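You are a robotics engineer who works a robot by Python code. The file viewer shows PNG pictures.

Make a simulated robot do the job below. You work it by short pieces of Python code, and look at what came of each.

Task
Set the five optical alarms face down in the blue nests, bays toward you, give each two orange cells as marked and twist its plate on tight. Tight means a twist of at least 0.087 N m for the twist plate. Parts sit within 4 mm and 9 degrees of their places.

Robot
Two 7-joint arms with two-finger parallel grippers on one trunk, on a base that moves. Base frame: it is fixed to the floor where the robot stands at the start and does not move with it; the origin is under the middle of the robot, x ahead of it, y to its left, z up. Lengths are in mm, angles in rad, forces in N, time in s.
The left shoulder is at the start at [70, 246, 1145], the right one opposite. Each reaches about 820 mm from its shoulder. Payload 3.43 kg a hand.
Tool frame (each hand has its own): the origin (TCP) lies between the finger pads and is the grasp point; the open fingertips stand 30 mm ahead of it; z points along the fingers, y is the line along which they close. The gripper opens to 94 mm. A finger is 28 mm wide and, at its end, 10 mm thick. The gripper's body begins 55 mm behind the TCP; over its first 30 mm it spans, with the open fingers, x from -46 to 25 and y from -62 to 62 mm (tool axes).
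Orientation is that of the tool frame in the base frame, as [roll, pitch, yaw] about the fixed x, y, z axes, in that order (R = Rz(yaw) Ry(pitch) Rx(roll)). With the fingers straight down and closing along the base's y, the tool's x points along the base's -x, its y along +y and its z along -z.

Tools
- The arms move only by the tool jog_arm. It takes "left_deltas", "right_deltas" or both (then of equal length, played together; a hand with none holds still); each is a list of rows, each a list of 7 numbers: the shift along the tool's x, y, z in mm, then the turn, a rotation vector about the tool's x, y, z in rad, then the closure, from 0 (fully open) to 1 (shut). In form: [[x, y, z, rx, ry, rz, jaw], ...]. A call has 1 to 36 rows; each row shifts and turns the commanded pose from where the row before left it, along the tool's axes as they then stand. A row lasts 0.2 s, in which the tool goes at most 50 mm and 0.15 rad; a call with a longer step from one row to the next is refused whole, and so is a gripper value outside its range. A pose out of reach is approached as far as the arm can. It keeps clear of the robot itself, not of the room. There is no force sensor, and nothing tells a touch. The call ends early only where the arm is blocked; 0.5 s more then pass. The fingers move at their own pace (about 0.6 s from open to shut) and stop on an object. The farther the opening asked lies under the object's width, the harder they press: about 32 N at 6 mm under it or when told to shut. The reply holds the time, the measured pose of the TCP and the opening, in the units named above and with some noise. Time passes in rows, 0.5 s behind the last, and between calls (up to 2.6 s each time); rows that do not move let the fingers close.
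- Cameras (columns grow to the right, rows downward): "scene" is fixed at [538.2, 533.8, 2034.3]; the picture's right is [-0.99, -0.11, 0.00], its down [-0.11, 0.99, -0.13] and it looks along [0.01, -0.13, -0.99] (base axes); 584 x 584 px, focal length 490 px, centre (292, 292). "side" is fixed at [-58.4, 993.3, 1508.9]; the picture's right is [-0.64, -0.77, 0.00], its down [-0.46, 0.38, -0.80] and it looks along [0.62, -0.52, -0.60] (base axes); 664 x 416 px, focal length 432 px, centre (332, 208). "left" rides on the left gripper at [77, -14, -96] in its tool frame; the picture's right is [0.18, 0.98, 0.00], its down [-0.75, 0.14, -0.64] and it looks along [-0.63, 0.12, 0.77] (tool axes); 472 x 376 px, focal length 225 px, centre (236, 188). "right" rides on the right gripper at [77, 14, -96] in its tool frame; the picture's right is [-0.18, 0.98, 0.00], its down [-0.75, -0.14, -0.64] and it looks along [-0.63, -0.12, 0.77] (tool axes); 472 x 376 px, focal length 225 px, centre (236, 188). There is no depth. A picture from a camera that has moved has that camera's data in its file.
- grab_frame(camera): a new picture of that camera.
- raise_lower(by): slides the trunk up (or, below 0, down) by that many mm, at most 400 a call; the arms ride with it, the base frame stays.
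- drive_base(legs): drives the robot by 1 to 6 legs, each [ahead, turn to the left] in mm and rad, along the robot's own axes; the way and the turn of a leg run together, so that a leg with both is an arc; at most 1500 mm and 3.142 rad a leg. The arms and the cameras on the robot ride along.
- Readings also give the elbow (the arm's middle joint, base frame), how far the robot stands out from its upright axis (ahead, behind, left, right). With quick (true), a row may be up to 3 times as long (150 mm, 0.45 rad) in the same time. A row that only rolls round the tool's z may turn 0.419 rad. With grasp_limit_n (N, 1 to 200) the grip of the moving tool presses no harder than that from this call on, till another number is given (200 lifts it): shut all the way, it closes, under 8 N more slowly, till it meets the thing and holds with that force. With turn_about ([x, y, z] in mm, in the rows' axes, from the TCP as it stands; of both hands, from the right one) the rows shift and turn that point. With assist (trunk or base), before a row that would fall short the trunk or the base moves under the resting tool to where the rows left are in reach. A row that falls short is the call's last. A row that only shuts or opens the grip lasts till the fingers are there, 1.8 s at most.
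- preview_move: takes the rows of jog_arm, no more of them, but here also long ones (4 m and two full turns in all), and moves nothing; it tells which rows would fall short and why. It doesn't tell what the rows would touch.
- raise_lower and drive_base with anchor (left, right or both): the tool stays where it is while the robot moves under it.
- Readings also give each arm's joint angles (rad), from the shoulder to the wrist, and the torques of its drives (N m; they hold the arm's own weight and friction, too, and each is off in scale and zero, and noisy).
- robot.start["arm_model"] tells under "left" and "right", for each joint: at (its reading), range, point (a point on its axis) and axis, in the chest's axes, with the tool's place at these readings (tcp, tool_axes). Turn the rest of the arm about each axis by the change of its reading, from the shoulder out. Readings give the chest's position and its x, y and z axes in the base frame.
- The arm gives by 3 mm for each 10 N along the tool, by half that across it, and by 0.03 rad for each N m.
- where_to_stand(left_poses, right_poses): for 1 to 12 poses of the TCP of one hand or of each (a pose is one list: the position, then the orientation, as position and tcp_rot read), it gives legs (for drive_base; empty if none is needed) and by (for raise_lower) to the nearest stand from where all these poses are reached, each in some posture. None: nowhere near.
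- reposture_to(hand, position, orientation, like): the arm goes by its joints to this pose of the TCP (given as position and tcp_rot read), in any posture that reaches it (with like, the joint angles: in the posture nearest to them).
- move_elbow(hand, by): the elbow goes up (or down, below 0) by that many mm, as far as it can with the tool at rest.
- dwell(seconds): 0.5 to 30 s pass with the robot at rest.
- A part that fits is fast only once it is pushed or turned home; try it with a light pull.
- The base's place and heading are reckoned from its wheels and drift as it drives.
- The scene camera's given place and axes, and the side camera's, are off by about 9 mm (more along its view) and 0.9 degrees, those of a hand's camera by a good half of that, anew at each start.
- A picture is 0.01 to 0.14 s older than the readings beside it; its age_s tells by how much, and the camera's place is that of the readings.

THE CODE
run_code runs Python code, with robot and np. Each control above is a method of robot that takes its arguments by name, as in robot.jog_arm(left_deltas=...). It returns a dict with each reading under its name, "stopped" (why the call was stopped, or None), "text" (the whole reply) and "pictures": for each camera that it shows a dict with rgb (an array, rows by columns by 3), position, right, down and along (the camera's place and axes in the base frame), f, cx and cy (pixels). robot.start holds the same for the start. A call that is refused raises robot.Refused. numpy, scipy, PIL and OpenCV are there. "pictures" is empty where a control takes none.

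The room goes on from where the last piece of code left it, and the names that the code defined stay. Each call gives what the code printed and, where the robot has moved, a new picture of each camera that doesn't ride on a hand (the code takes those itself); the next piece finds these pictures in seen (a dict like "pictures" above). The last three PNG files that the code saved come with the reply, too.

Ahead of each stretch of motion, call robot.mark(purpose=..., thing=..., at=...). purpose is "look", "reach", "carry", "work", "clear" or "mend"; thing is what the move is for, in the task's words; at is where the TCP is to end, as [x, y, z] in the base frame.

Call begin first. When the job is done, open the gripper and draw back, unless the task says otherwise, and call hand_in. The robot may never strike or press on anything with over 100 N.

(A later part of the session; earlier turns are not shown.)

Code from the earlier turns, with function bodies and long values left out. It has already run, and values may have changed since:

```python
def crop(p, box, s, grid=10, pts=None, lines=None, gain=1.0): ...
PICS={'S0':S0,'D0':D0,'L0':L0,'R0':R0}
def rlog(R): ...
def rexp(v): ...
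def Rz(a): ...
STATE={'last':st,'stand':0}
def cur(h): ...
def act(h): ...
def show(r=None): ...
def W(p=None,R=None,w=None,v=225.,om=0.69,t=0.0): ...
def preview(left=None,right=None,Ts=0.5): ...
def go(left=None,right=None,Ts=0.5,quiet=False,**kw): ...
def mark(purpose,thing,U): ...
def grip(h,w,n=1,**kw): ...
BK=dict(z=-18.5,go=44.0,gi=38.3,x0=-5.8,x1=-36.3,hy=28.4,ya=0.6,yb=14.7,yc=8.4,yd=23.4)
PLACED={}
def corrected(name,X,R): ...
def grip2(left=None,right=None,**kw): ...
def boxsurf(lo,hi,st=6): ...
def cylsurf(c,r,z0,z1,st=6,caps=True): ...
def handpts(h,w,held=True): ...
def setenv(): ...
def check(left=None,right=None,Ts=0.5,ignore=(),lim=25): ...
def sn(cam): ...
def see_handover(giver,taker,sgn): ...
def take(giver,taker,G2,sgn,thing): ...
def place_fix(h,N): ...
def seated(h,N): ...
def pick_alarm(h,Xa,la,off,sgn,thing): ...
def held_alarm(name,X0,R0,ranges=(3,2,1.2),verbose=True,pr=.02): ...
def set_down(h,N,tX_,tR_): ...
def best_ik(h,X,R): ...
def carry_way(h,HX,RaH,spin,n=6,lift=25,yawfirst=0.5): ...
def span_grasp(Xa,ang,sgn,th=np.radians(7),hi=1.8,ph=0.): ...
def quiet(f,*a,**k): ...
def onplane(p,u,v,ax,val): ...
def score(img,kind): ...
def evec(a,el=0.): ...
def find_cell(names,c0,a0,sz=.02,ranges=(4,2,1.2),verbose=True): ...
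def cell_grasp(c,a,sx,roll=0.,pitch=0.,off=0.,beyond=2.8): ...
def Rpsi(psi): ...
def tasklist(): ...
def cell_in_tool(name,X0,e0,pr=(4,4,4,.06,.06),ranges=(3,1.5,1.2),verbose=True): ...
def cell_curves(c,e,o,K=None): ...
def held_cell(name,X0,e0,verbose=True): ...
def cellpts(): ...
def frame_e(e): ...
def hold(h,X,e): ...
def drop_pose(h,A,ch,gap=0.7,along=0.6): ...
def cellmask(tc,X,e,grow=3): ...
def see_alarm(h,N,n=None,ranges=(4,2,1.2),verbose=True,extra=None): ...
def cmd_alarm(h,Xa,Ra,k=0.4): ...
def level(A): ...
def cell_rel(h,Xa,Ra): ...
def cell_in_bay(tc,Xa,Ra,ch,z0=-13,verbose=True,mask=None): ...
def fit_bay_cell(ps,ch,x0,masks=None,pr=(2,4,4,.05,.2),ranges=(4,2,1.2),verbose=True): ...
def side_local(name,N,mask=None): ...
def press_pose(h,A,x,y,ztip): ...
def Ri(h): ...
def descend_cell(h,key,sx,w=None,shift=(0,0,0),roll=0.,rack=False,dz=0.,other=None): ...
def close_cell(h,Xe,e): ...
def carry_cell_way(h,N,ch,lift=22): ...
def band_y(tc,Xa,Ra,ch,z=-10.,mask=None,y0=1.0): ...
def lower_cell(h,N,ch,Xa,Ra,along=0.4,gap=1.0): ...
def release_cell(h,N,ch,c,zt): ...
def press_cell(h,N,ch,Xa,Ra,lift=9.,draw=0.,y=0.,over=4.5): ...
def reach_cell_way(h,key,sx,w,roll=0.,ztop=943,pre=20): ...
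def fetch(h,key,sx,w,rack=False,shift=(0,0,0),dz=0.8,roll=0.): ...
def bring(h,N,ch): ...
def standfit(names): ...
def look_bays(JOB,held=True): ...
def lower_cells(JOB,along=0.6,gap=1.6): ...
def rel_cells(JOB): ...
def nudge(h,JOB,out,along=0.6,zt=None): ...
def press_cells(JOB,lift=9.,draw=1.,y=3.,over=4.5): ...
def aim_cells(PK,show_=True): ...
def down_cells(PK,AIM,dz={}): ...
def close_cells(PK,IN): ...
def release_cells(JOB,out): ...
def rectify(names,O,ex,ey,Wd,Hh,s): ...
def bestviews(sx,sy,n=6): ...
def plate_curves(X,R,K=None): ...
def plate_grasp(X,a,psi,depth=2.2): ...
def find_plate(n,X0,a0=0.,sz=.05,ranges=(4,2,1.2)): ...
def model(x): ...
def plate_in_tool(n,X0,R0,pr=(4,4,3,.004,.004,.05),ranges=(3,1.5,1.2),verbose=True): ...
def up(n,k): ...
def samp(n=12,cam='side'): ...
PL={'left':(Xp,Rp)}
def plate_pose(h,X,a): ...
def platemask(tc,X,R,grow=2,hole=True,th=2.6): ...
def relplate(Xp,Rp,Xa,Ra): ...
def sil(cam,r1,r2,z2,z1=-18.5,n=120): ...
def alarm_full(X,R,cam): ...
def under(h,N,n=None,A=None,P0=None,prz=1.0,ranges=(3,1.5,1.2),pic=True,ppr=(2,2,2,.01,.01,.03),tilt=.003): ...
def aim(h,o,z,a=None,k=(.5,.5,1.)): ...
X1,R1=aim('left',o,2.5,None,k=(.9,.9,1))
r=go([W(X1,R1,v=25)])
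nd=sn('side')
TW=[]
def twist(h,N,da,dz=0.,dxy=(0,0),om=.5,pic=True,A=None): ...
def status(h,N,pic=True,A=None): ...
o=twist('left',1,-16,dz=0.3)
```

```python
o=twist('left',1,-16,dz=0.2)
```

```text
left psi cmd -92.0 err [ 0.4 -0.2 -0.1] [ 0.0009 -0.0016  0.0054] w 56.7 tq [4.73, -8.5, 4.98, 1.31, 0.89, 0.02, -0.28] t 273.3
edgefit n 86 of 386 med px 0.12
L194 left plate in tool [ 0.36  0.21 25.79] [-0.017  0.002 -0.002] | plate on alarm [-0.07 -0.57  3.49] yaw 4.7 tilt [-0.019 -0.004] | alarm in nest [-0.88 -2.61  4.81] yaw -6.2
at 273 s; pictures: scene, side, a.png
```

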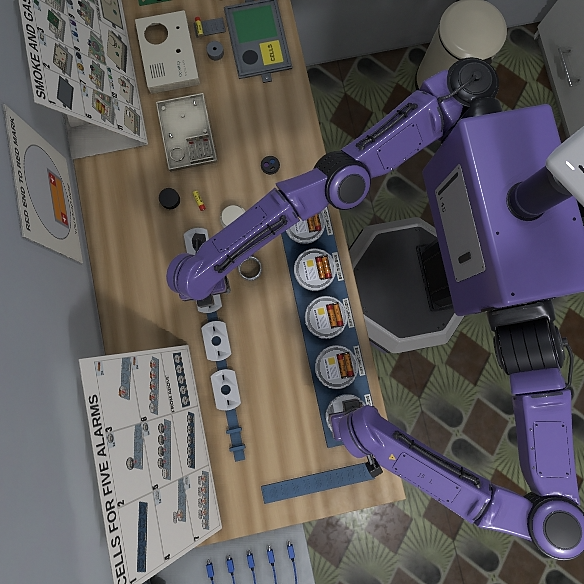

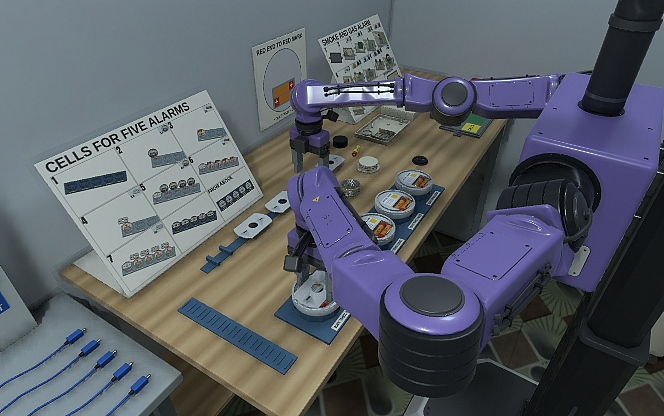

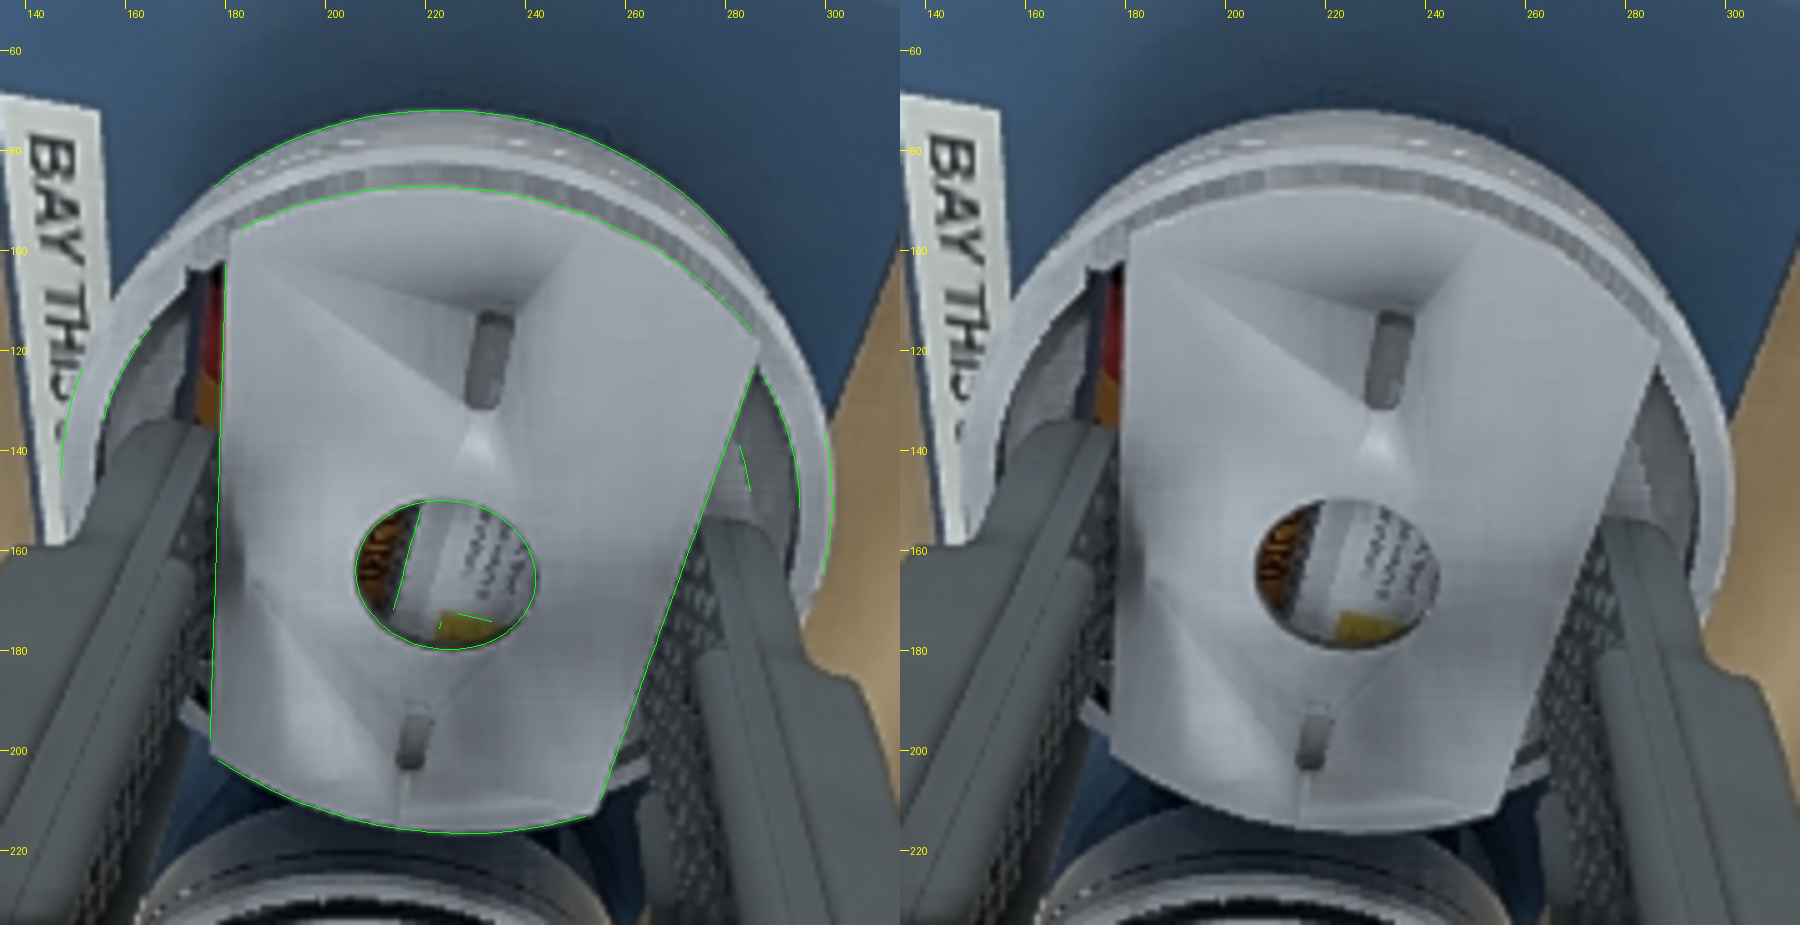

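```python
def jac(h,q):
    m=robot.start['arm_model'][h]; R=np.eye(3); t=np.zeros(3); ax=[];pt=[]
    for a,p,q0,qi in zip(m['axis'],m['point'],m['at'],q):
        a=np.array(a);p=np.array(p); ax.append(R@a); pt.append(R@p+t); D=rexp(a*(qi-q0)); t=t+R@(p-D@p); R=R@D
    tcp=R@np.array(m['tcp'])+t+R@np.array(m['tool_axes'][2])*28
    return np.array([np.r_[np.cross(a,tcp-p)/1000,a] for a,p in zip(ax,pt)])
Jt=jac('left',STATE['last']['left_joint angles']); print(np.round(Jt,2))
t0=np.array([7.91,-8.81,7.65,-0.58,-0.12,0.02,-0.01])
for t in([7.57,-9.76,7.48,-0.96,0.01,-0.07,0.04],[5.85,-9.31,5.98,-0.45,0.08,0.18,-0.06],TW[0][-1],TW[1][-1]):
    w=np.array([1,1,1,1.5,6,6,20.]); F=np.linalg.lstsq(Jt*w[:,None],(np.array(t)-t0)*w,rcond=None)[0]; print(np.round(F,2),np.round(Jt@F-(np.array(t)-t0),2))
```

```text
[[ 0.24 -0.    0.32  0.   -1.   -0.  ]
 [-0.05 -0.05 -0.08 -0.87 -0.    0.5 ]
 [ 0.25 -0.05  0.31 -0.06 -0.99 -0.11]
 [-0.22 -0.3  -0.01 -0.12  0.12 -0.99]
 [-0.14 -0.16 -0.   -0.74  0.65  0.17]
 [ 0.06 -0.18  0.   -0.82 -0.29  0.5 ]
 [-0.   -0.   -0.   -0.    0.    1.  ]]
[ 8.23 -4.68 -1.12  1.07  2.04  0.05] [-0.04  0.01  0.05  0.   -0.   -0.    0.  ]
[ 8.71 -6.31 -7.14  1.13  1.94 -0.05] [-0.01  0.    0.01  0.   -0.   -0.    0.  ]
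[-3.54  0.02 -4.7  -0.09 -0.15 -0.16] [-0.1   0.03  0.11  0.   -0.   -0.    0.  ]
[-0.91 -4.44 -6.42  0.43  0.82 -0.27] [ 0.11 -0.03 -0.12 -0.    0.    0.   -0.  ]
at 273 s; pictures: none, as the robot has not moved
```

```python
for i in range(4):
    o=twist('left',1,-2.5,dz=0.15,om=.2)
    if STATE['last']['left_joint torques'][6]<-0.45: break
```

```text
left psi cmd -94.5 err [ 0.5  0.  -0.3] [-0.001   0.0007  0.005 ] w 56.7 tq [7.02, -8.06, 6.41, -0.31, -0.14, 0.03, -0.06] t 274.4
edgefit n 85 of 386 med px 0.14
L195 left plate in tool [ 0.32  0.16 25.83] [-0.018  0.002 -0.002] | plate on alarm [-0.09 -0.59  3.2 ] yaw 2.8 tilt [-0.017 -0.001] | alarm in nest [-0.36 -2.97  4.61] yaw -6.9
left psi cmd -97.0 err [ 0.4  0.2 -0.4] [0.0021 0.0003 0.0037] w 56.7 tq [5.67, -8.97, 5.99, 0.5, 0.65, 0.2, -0.14] t 275.3
edgefit n 83 of 386 med px 0.14
L196 left plate in tool [ 0.35  0.14 25.84] [-0.018  0.001 -0.001] | plate on alarm [-0.29 -0.56  3.09] yaw -0.1 tilt [-0.019 -0.002] | alarm in nest [-0.8  -3.03  4.29] yaw -6.7
left psi cmd -99.5 err [ 0.5 -0.1 -0.5] [ 0.0035 -0.0032  0.0093] w 56.7 tq [6.18, -8.19, 5.4, 0.96, 0.44, 0.18, -0.2] t 276.2
edgefit n 83 of 388 med px 0.14
L197 left plate in tool [ 0.34  0.16 25.84] [-0.017  0.002 -0.002] | plate on alarm [-0.1  -0.62  3.37] yaw -2.2 tilt [-0.02  -0.004] | alarm in nest [-0.58 -3.17  4.19] yaw -6.7
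left psi cmd -102.0 err [ 0.5  0.  -0.7] [ 0.0009 -0.0008  0.0049] w 56.7 tq [5.73, -7.77, 5.24, 0.69, 0.65, 0.19, -0.21] t 277.1
edgefit n 84 of 386 med px 0.13
L198 left plate in tool [ 0.34  0.16 25.83] [-0.017  0.002 -0.002] | plate on alarm [-0.13 -0.62  3.41] yaw -4.7 tilt [-0.017 -0.001] | alarm in nest [-0.92 -3.19  4.71] yaw -6.9
at 277 s; pictures: scene, side, a.png
```

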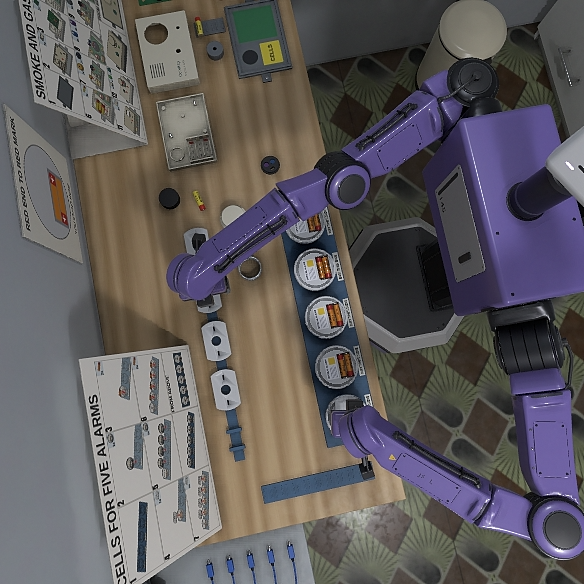

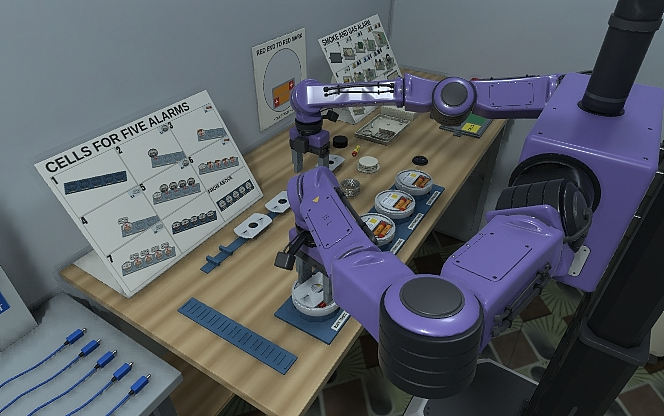

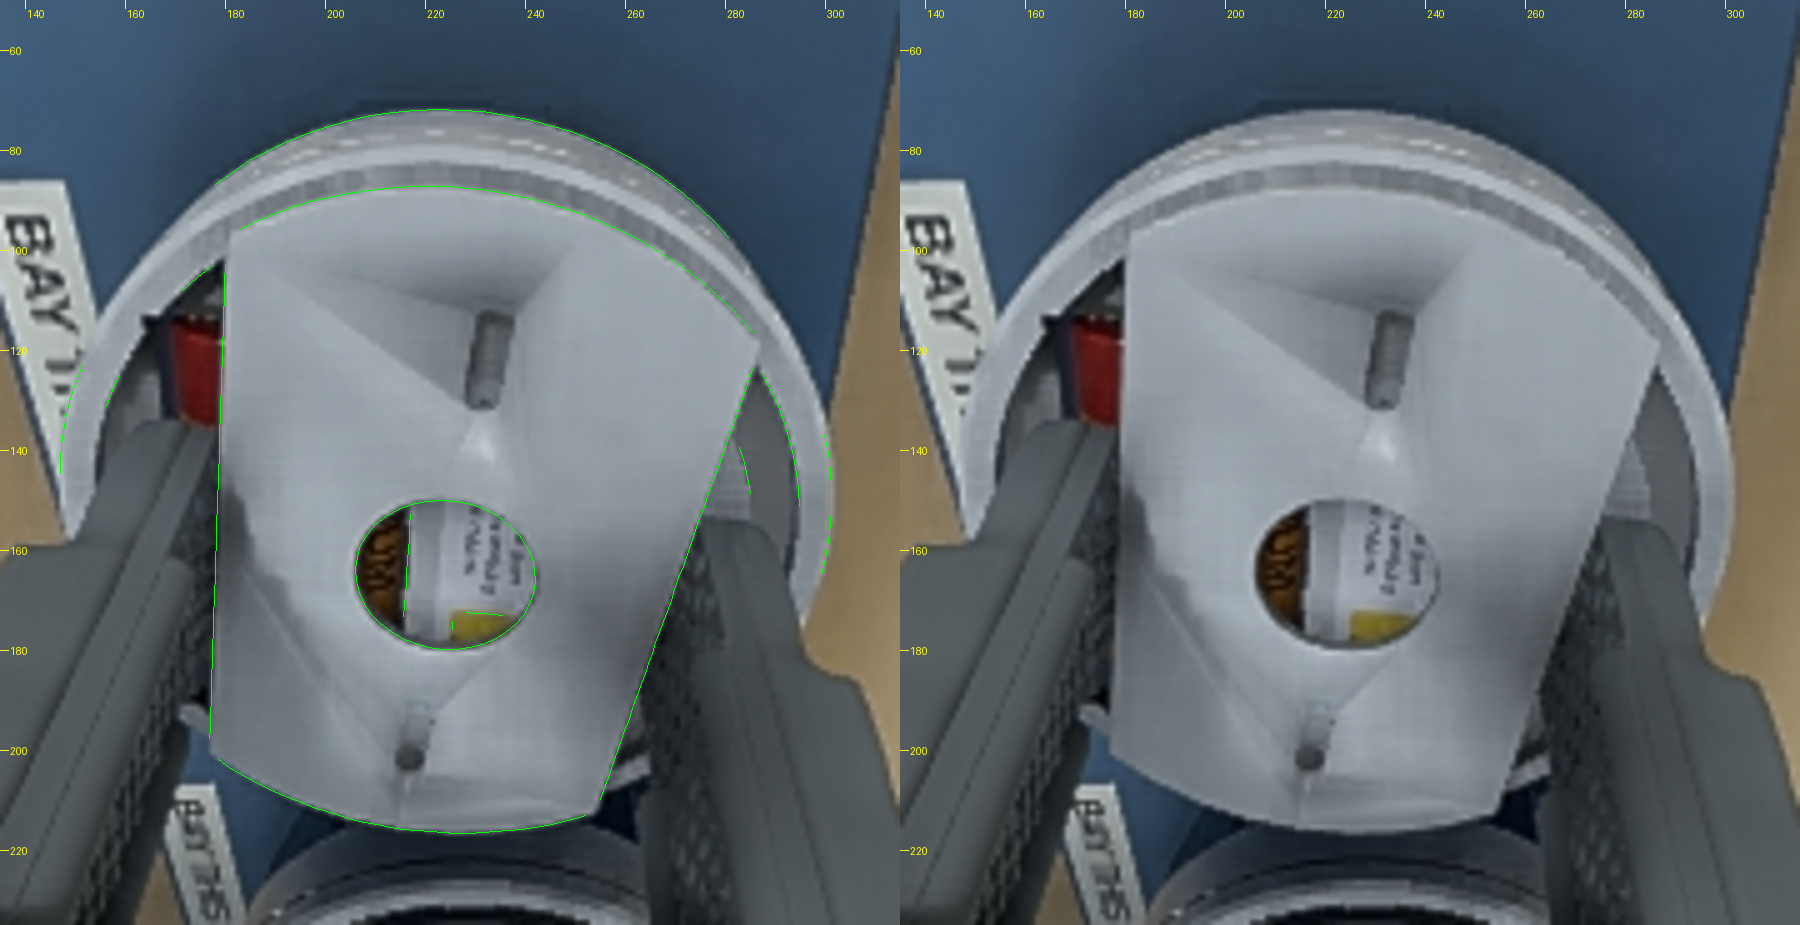

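```python
r=go([W(cur('left')[0]+[0,0,4.5],v=20)],quiet=True,Ts=.3)
A=PLACED[1]
o=under('left',1,prz=3); o['im'].save('a.png'); show(); print(r['left_joint torques'])
```

```text
edgefit n 81 of 388 med px 0.11
L199 left plate in tool [ 0.5   0.21 25.65] [-0.016  0.003 -0.003] | plate on alarm [0.4  0.67 6.99] yaw -5.9 tilt [-0.017  0.001] | alarm in nest [-0.27 -2.12  4.93] yaw -6.0
left bench [561.9 504.5 931.2] err [ 2.5  2.3 -1.5] [-0.002 -0.001 -0.001] w 56.7 q [ 2.61  1.45  0.43  2.23 -1.04 -1.7  -0.53] elb [ 294.  705. 1170.]
right bench [811.7 159.9 916.5] err [1.2 0.7 0.1] [0. 0. 0.] w 70.0 q [ 1.57 -0.35  0.76  0.16 -0.22 -1.76 -0.6 ] elb [ 499.   37. 1130.]
t 278.8 stopped None chest [107.8, 216.8, 1145.1]
[7.94, -8.8, 7.79, -0.76, -0.02, -0.02, -0.06]
at 279 s; pictures: scene, side, a.png
```

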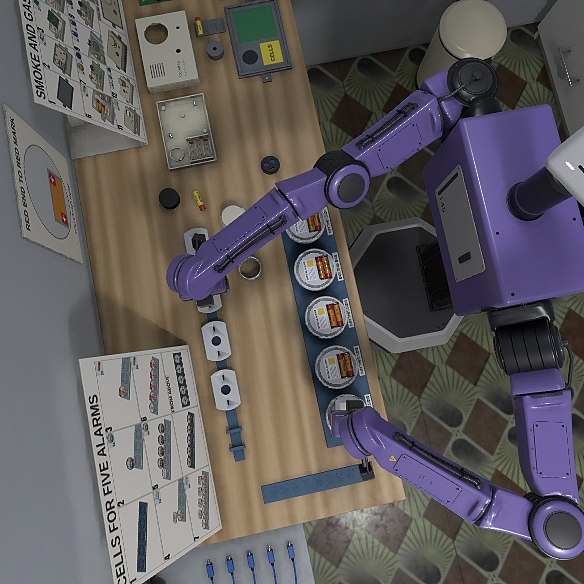

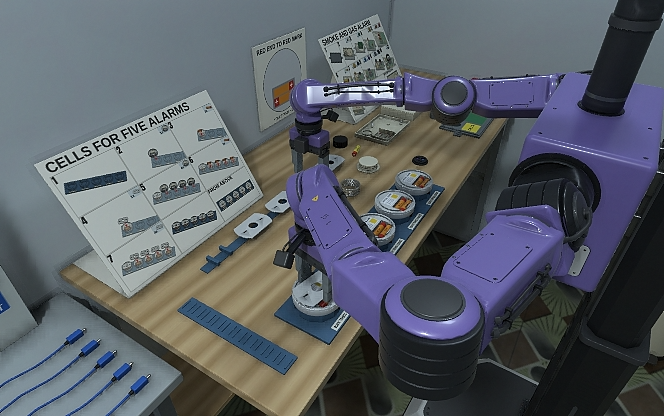

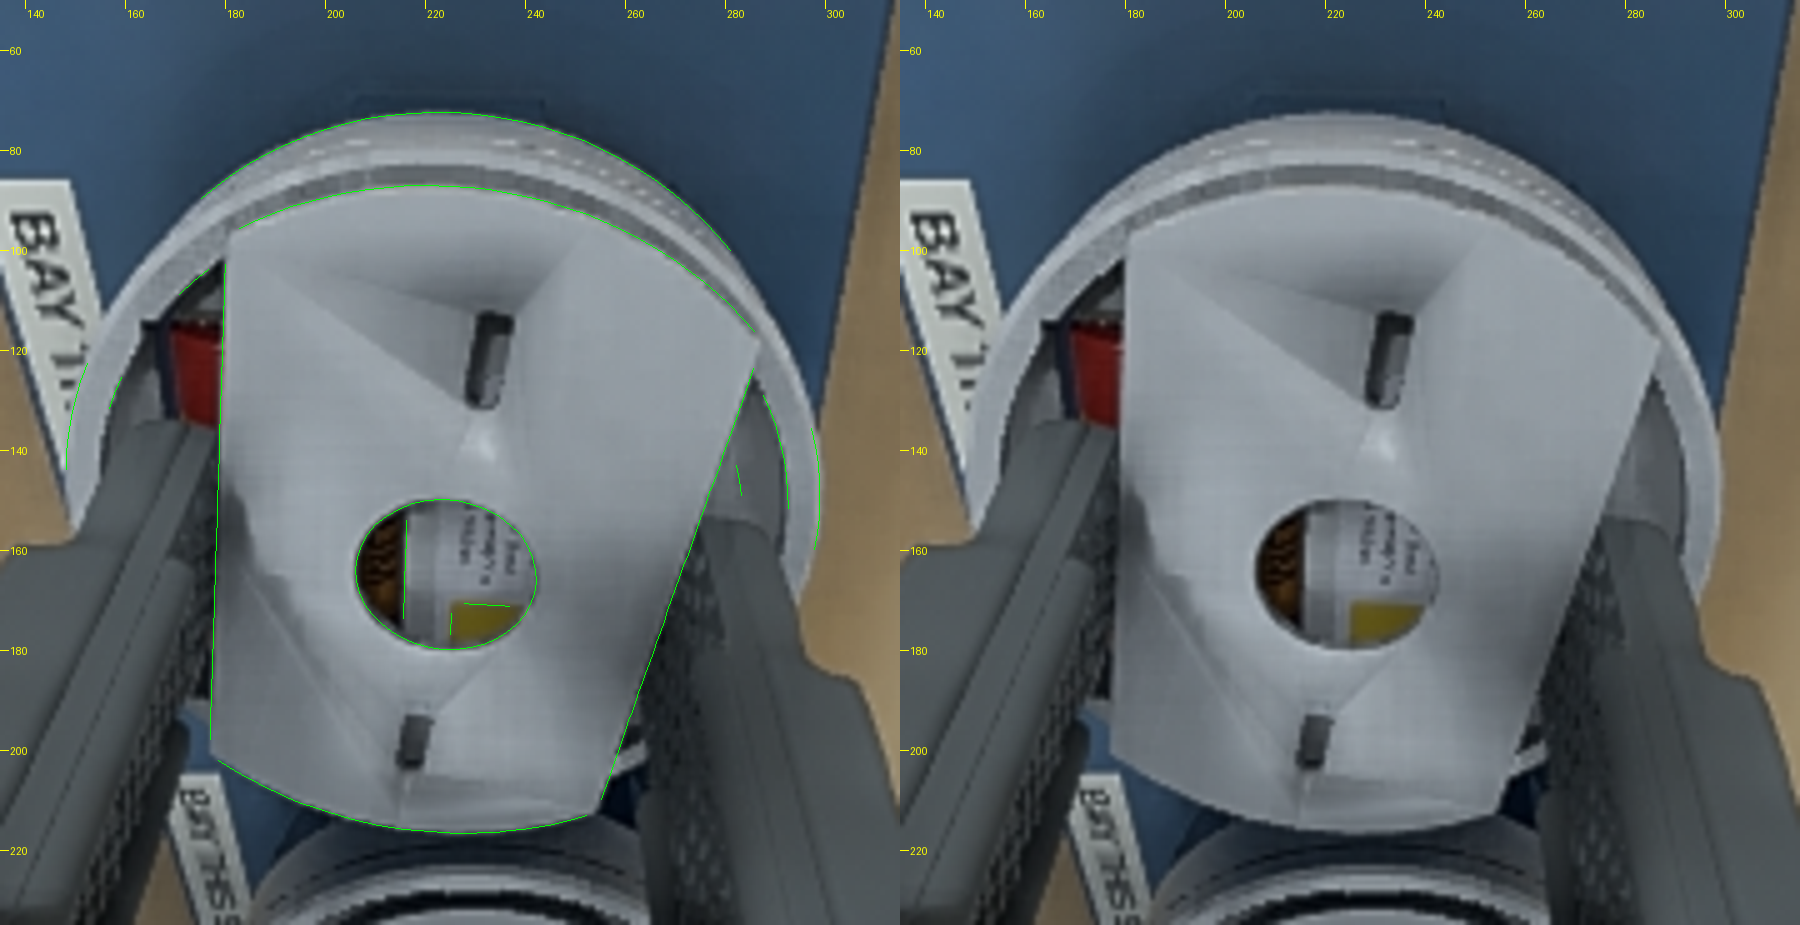

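```python
PLACED[1]=level(o['A'])
X1,R1=aim('left',o,13.5,95,k=(.5,.5,1)); 
Rn=Rz(np.radians(101))@cur('left')[1]; print(np.round(rlog(Rn@R1.T),3))
mark('mend','twist plate',X1-[0,0,11])
wl=[W(cur('left')[0]+[0,0,9],Rz(np.radians(10))@cur('left')[1],v=40),W(X1,Rn)]
check(wl); r=preview(wl)
assert 'every row' in r['text']
r=go(wl,quiet=True); o=status('left',1); show()
```

```text
[0.    0.    0.001]
rows 16 
  l-nest1: 0:24 
  l-placed2: 0:14 1:15 2:17 3:17 4:18 5:17 6:17 7:18 8:20 9:21 10:23 11:24 12:24 13:25 
  l-placed1: 0:2 1:5 2:8 3:9 4:9 5:9 6:9 7:8 8:8 9:8 10:8 11:7 12:7 13:7 14:7 15:7
16 rows: every row is in reach
left psi cmd -1.0 err [ 1.   2.2 -1.1] [-0.0006  0.001  -0.0037] w 56.7 tq [8.35, -8.71, 7.52, -0.68, -0.01, 0.02, 0.03] t 282.3
edgefit n 87 of 388 med px 0.14
L200 left plate in tool [ 0.16  0.24 25.98] [-0.018  0.006  0.   ] | plate on alarm [ 0.69  0.51 13.08] yaw -84.4 tilt [ 0.009 -0.017] | alarm in nest [-0.61 -2.16  5.26] yaw -6.8
left bench [561.9 505.  938.1] err [ 1.   2.1 -1.1] [-0.001  0.001 -0.004] w 56.7 q [ 2.69  1.44  0.36  2.23 -1.01 -1.7   1.23] elb [ 294.  702. 1177.]
right bench [811.7 159.9 916.4] err [1.2 0.7 0. ] [0. 0. 0.] w 70.0 q [ 1.57 -0.35  0.76  0.15 -0.22 -1.76 -0.6 ] elb [ 499.   36. 1122.]
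t 282.3 stopped None chest [107.9, 216.7, 1144.3]
at 282 s; pictures: scene, side, a.png
```

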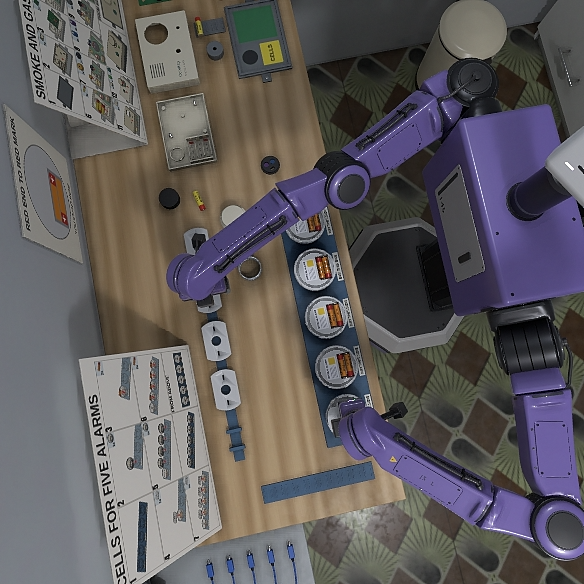

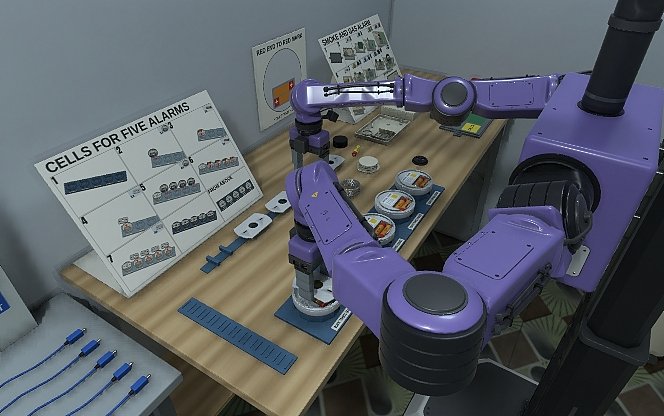

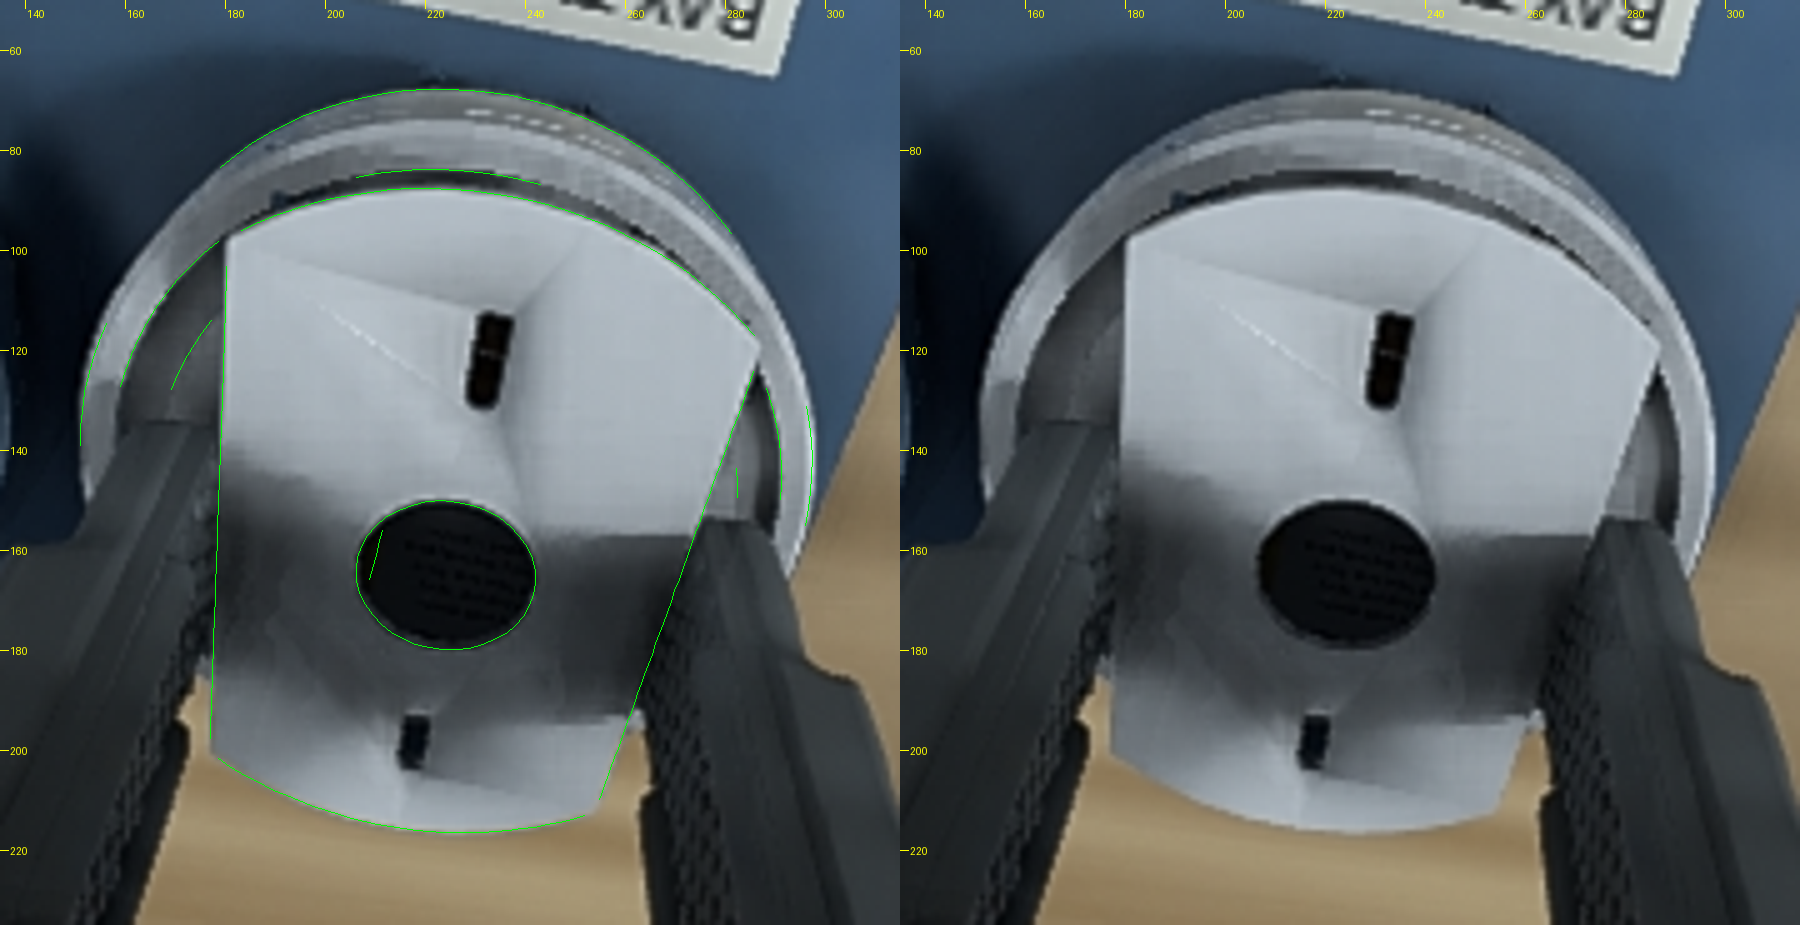

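```python
X1,R1=aim('left',o,3.6,None,k=(.9,.9,1)); print(X1-cur('left')[0])
r=go([W(X1,R1,v=25)],quiet=True); o=status('left',1)
if o['d'][2]<4.8 and np.hypot(*o['d'][:2])<1.2:
    r=grip('left',61); o=under('left',1,ppr=(3,3,3,.03,.03,.05)); o['im'].save('b.png')
```

```text
[-0.63584668 -0.20962772 -9.47694903]
left psi cmd -1.0 err [ 0.3  0.6 -1.9] [-0.0016  0.001  -0.0037] w 56.7 tq [7.57, -8.79, 7.43, -0.92, -0.05, 0.08, -0.02] t 283.5
edgefit n 90 of 388 med px 0.15
L201 left plate in tool [ 0.    0.28 26.06] [-0.017  0.004 -0.001] | plate on alarm [ 0.71 -0.09  3.64] yaw -86.9 tilt [ 0.005 -0.015] | alarm in nest [-1.18 -3.47  4.64] yaw -4.3
left bench [560.7 503.5 927.4] err [ 0.4  0.8 -2.4] [-0.002  0.001 -0.004] w 60.5 q [ 2.66  1.42  0.35  2.22 -1.04 -1.66  1.21] elb [ 298.  701. 1181.]
right bench [811.6 160.  916.4] err [1.1 0.7 0. ] [0. 0. 0.] w 70.0 q [ 1.57 -0.35  0.76  0.14 -0.22 -1.76 -0.6 ] elb [ 498.   41. 1122.]
t 284.1 stopped None chest [107.8, 216.7, 1144.3]
edgefit n 86 of 386 med px 0.15
L202 left plate in tool [ 0.25  0.19 27.34] [-0.002  0.004 -0.003] | plate on alarm [0.49 0.14 2.31] yaw -87.0 tilt [0.003 0.   ] | alarm in nest [-1.16 -3.52  4.19] yaw -4.1
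at 284 s; pictures: scene, side, a.png, b.png
```

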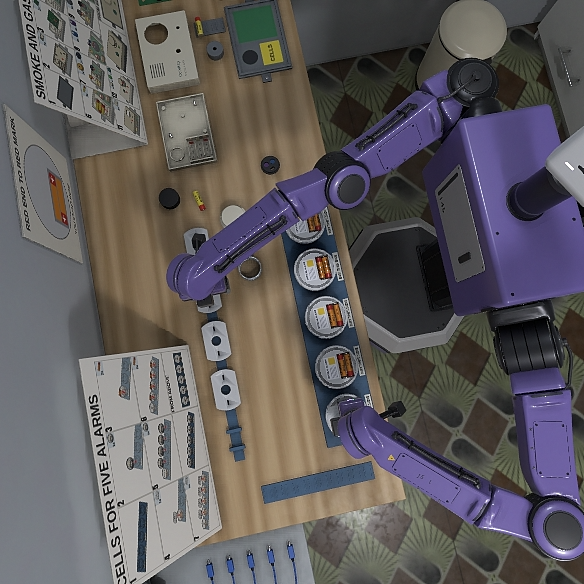

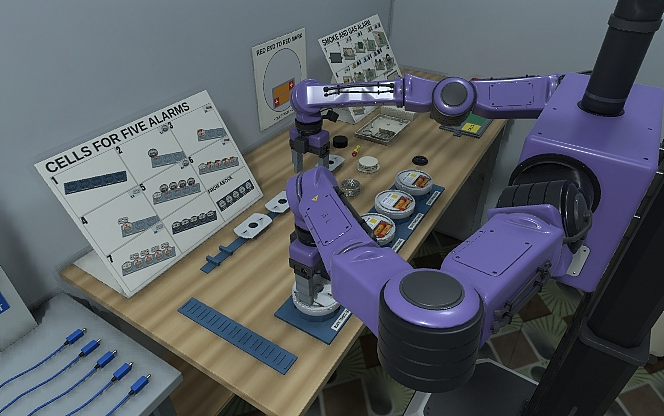

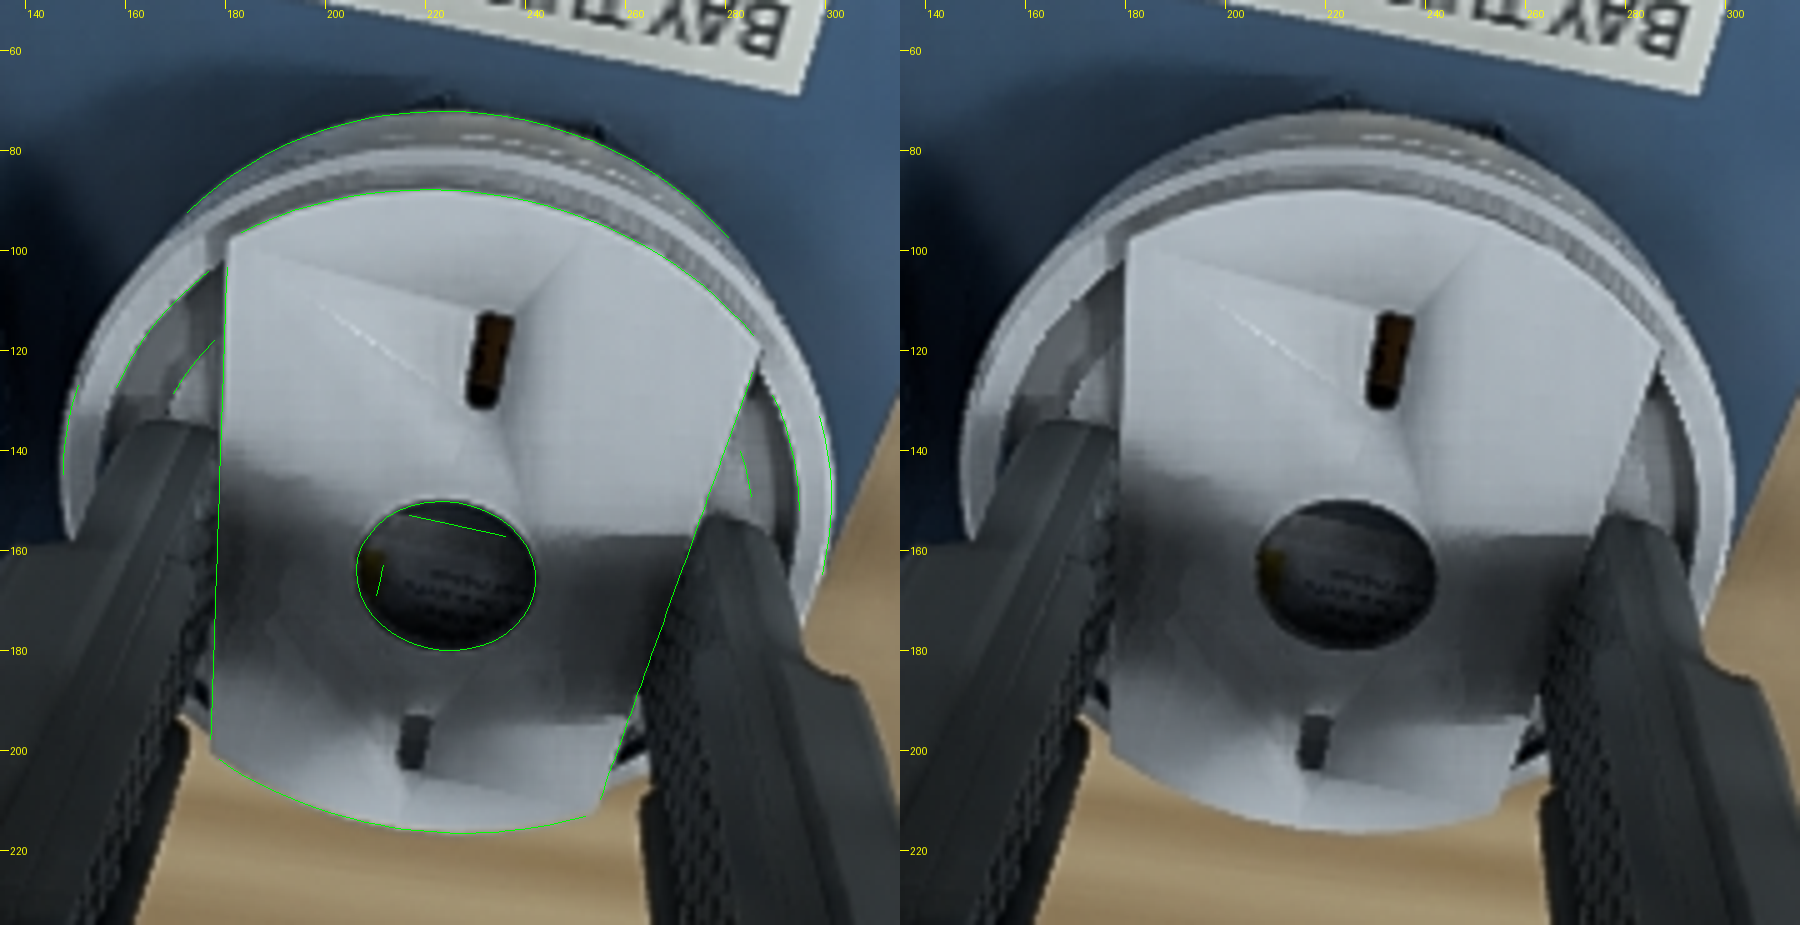

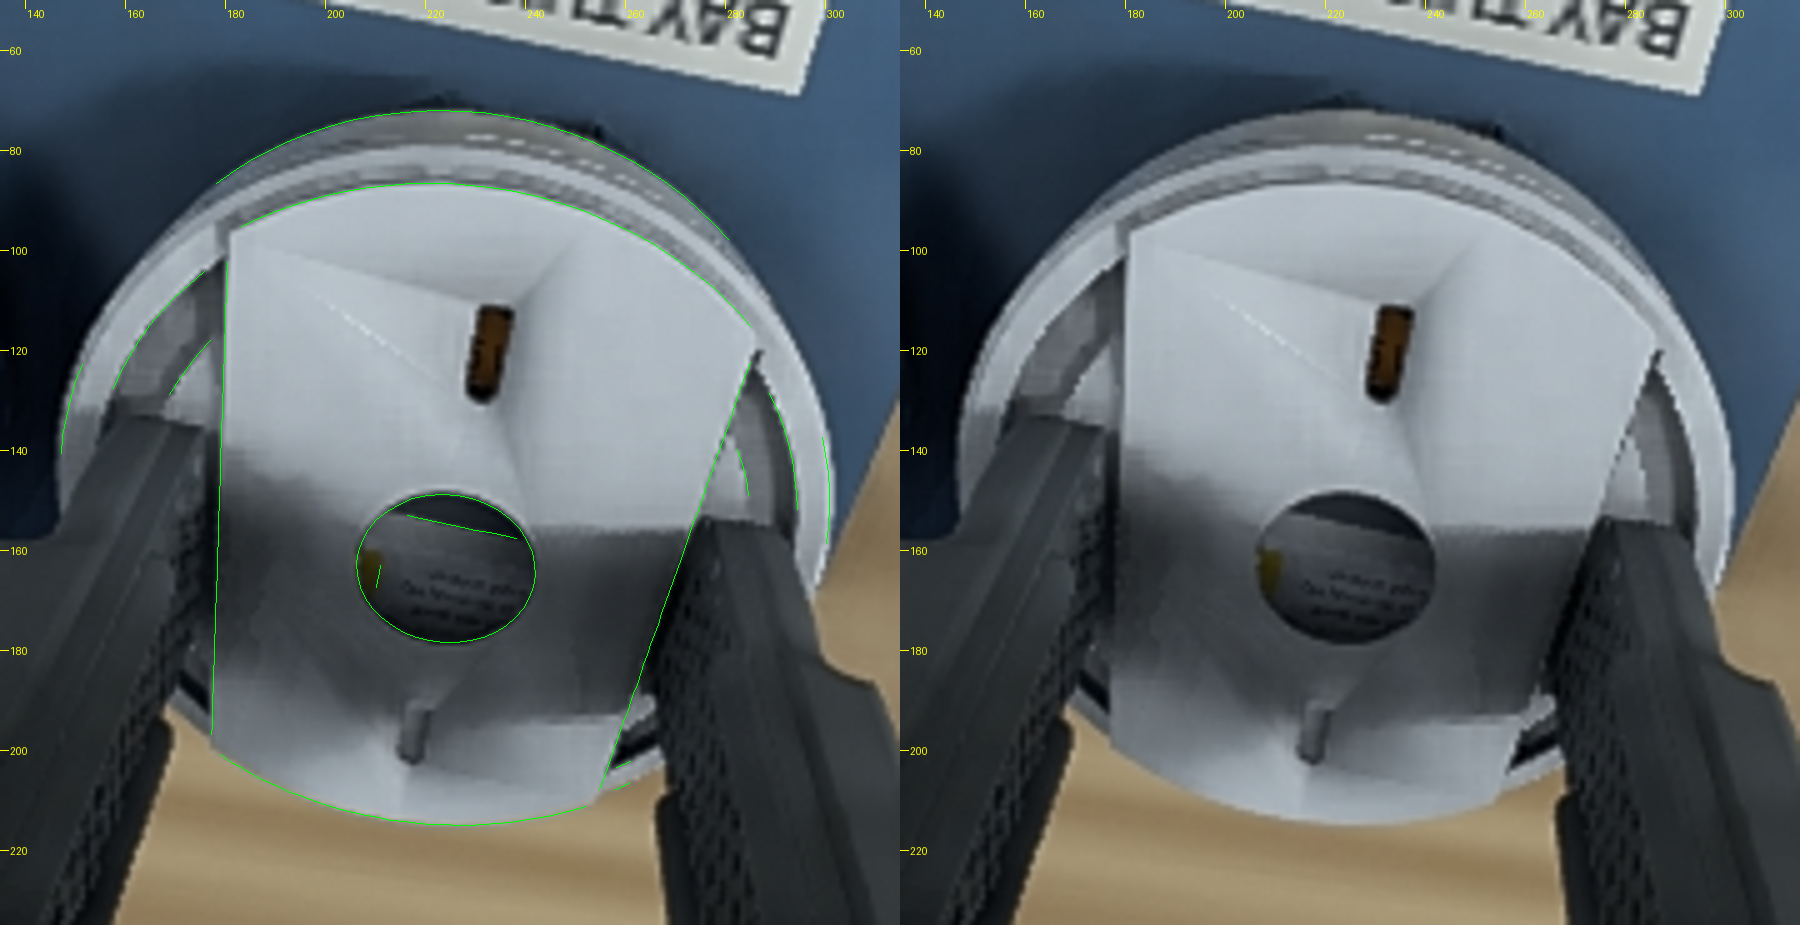

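```python
PL['left']=(o['Xp'],o['Rp']); PLACED[1]=level(o['A'])
mark('work','twist plate',cur('left')[0]-[0,0,2])
r=grip('left',48,grasp_limit_n=12)
o=status('left',1); PL['left']=(o['Xp'],o['Rp'])
o=twist('left',1,-8,dz=-2.5,dxy=(0.3,0.8))
```

```text
left bench [560.8 503.6 927.4] err [ 0.5  0.9 -2.4] [-0.002  0.001 -0.004] w 57.1 q [ 2.66  1.42  0.35  2.22 -1.04 -1.66  1.21] elb [ 298.  701. 1181.]
right bench [811.6 159.9 916.5] err [1.  0.6 0.1] [0. 0. 0.] w 70.0 q [ 1.57 -0.35  0.76  0.14 -0.22 -1.76 -0.6 ] elb [ 498.   41. 1122.]
t 284.9 stopped None chest [107.8, 216.6, 1144.3]
left psi cmd -1.0 err [ 0.5  0.9 -2.4] [-0.0016  0.001  -0.0037] w 57.1 tq [7.75, -9.49, 7.53, -0.84, -0.11, 0.05, 0.01] t 284.9
edgefit n 88 of 386 med px 0.14
L203 left plate in tool [ 0.23  0.29 27.44] [-0.002  0.003 -0.004] | plate on alarm [0.64 0.09 1.91] yaw -86.8 tilt [0.002 0.   ] | alarm in nest [-1.22 -3.31  4.49] yaw -4.2
left psi cmd -9.0 err [1.6 0.2 0.6] [-0.0006  0.0001  0.0109] w 57.1 tq [7.21, -8.74, 6.18, -0.23, -0.38, -0.1, -0.23] t 286.0
edgefit n 95 of 388 med px 0.14
L204 left plate in tool [ 0.3   0.37 27.35] [-0.002  0.004 -0.004] | plate on alarm [0.56 0.15 2.  ] yaw 87.8 tilt [ 0.003 -0.001] | alarm in nest [ 0.67 -2.4   5.05] yaw -6.1
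at 286 s; pictures: scene, side, a.png
```

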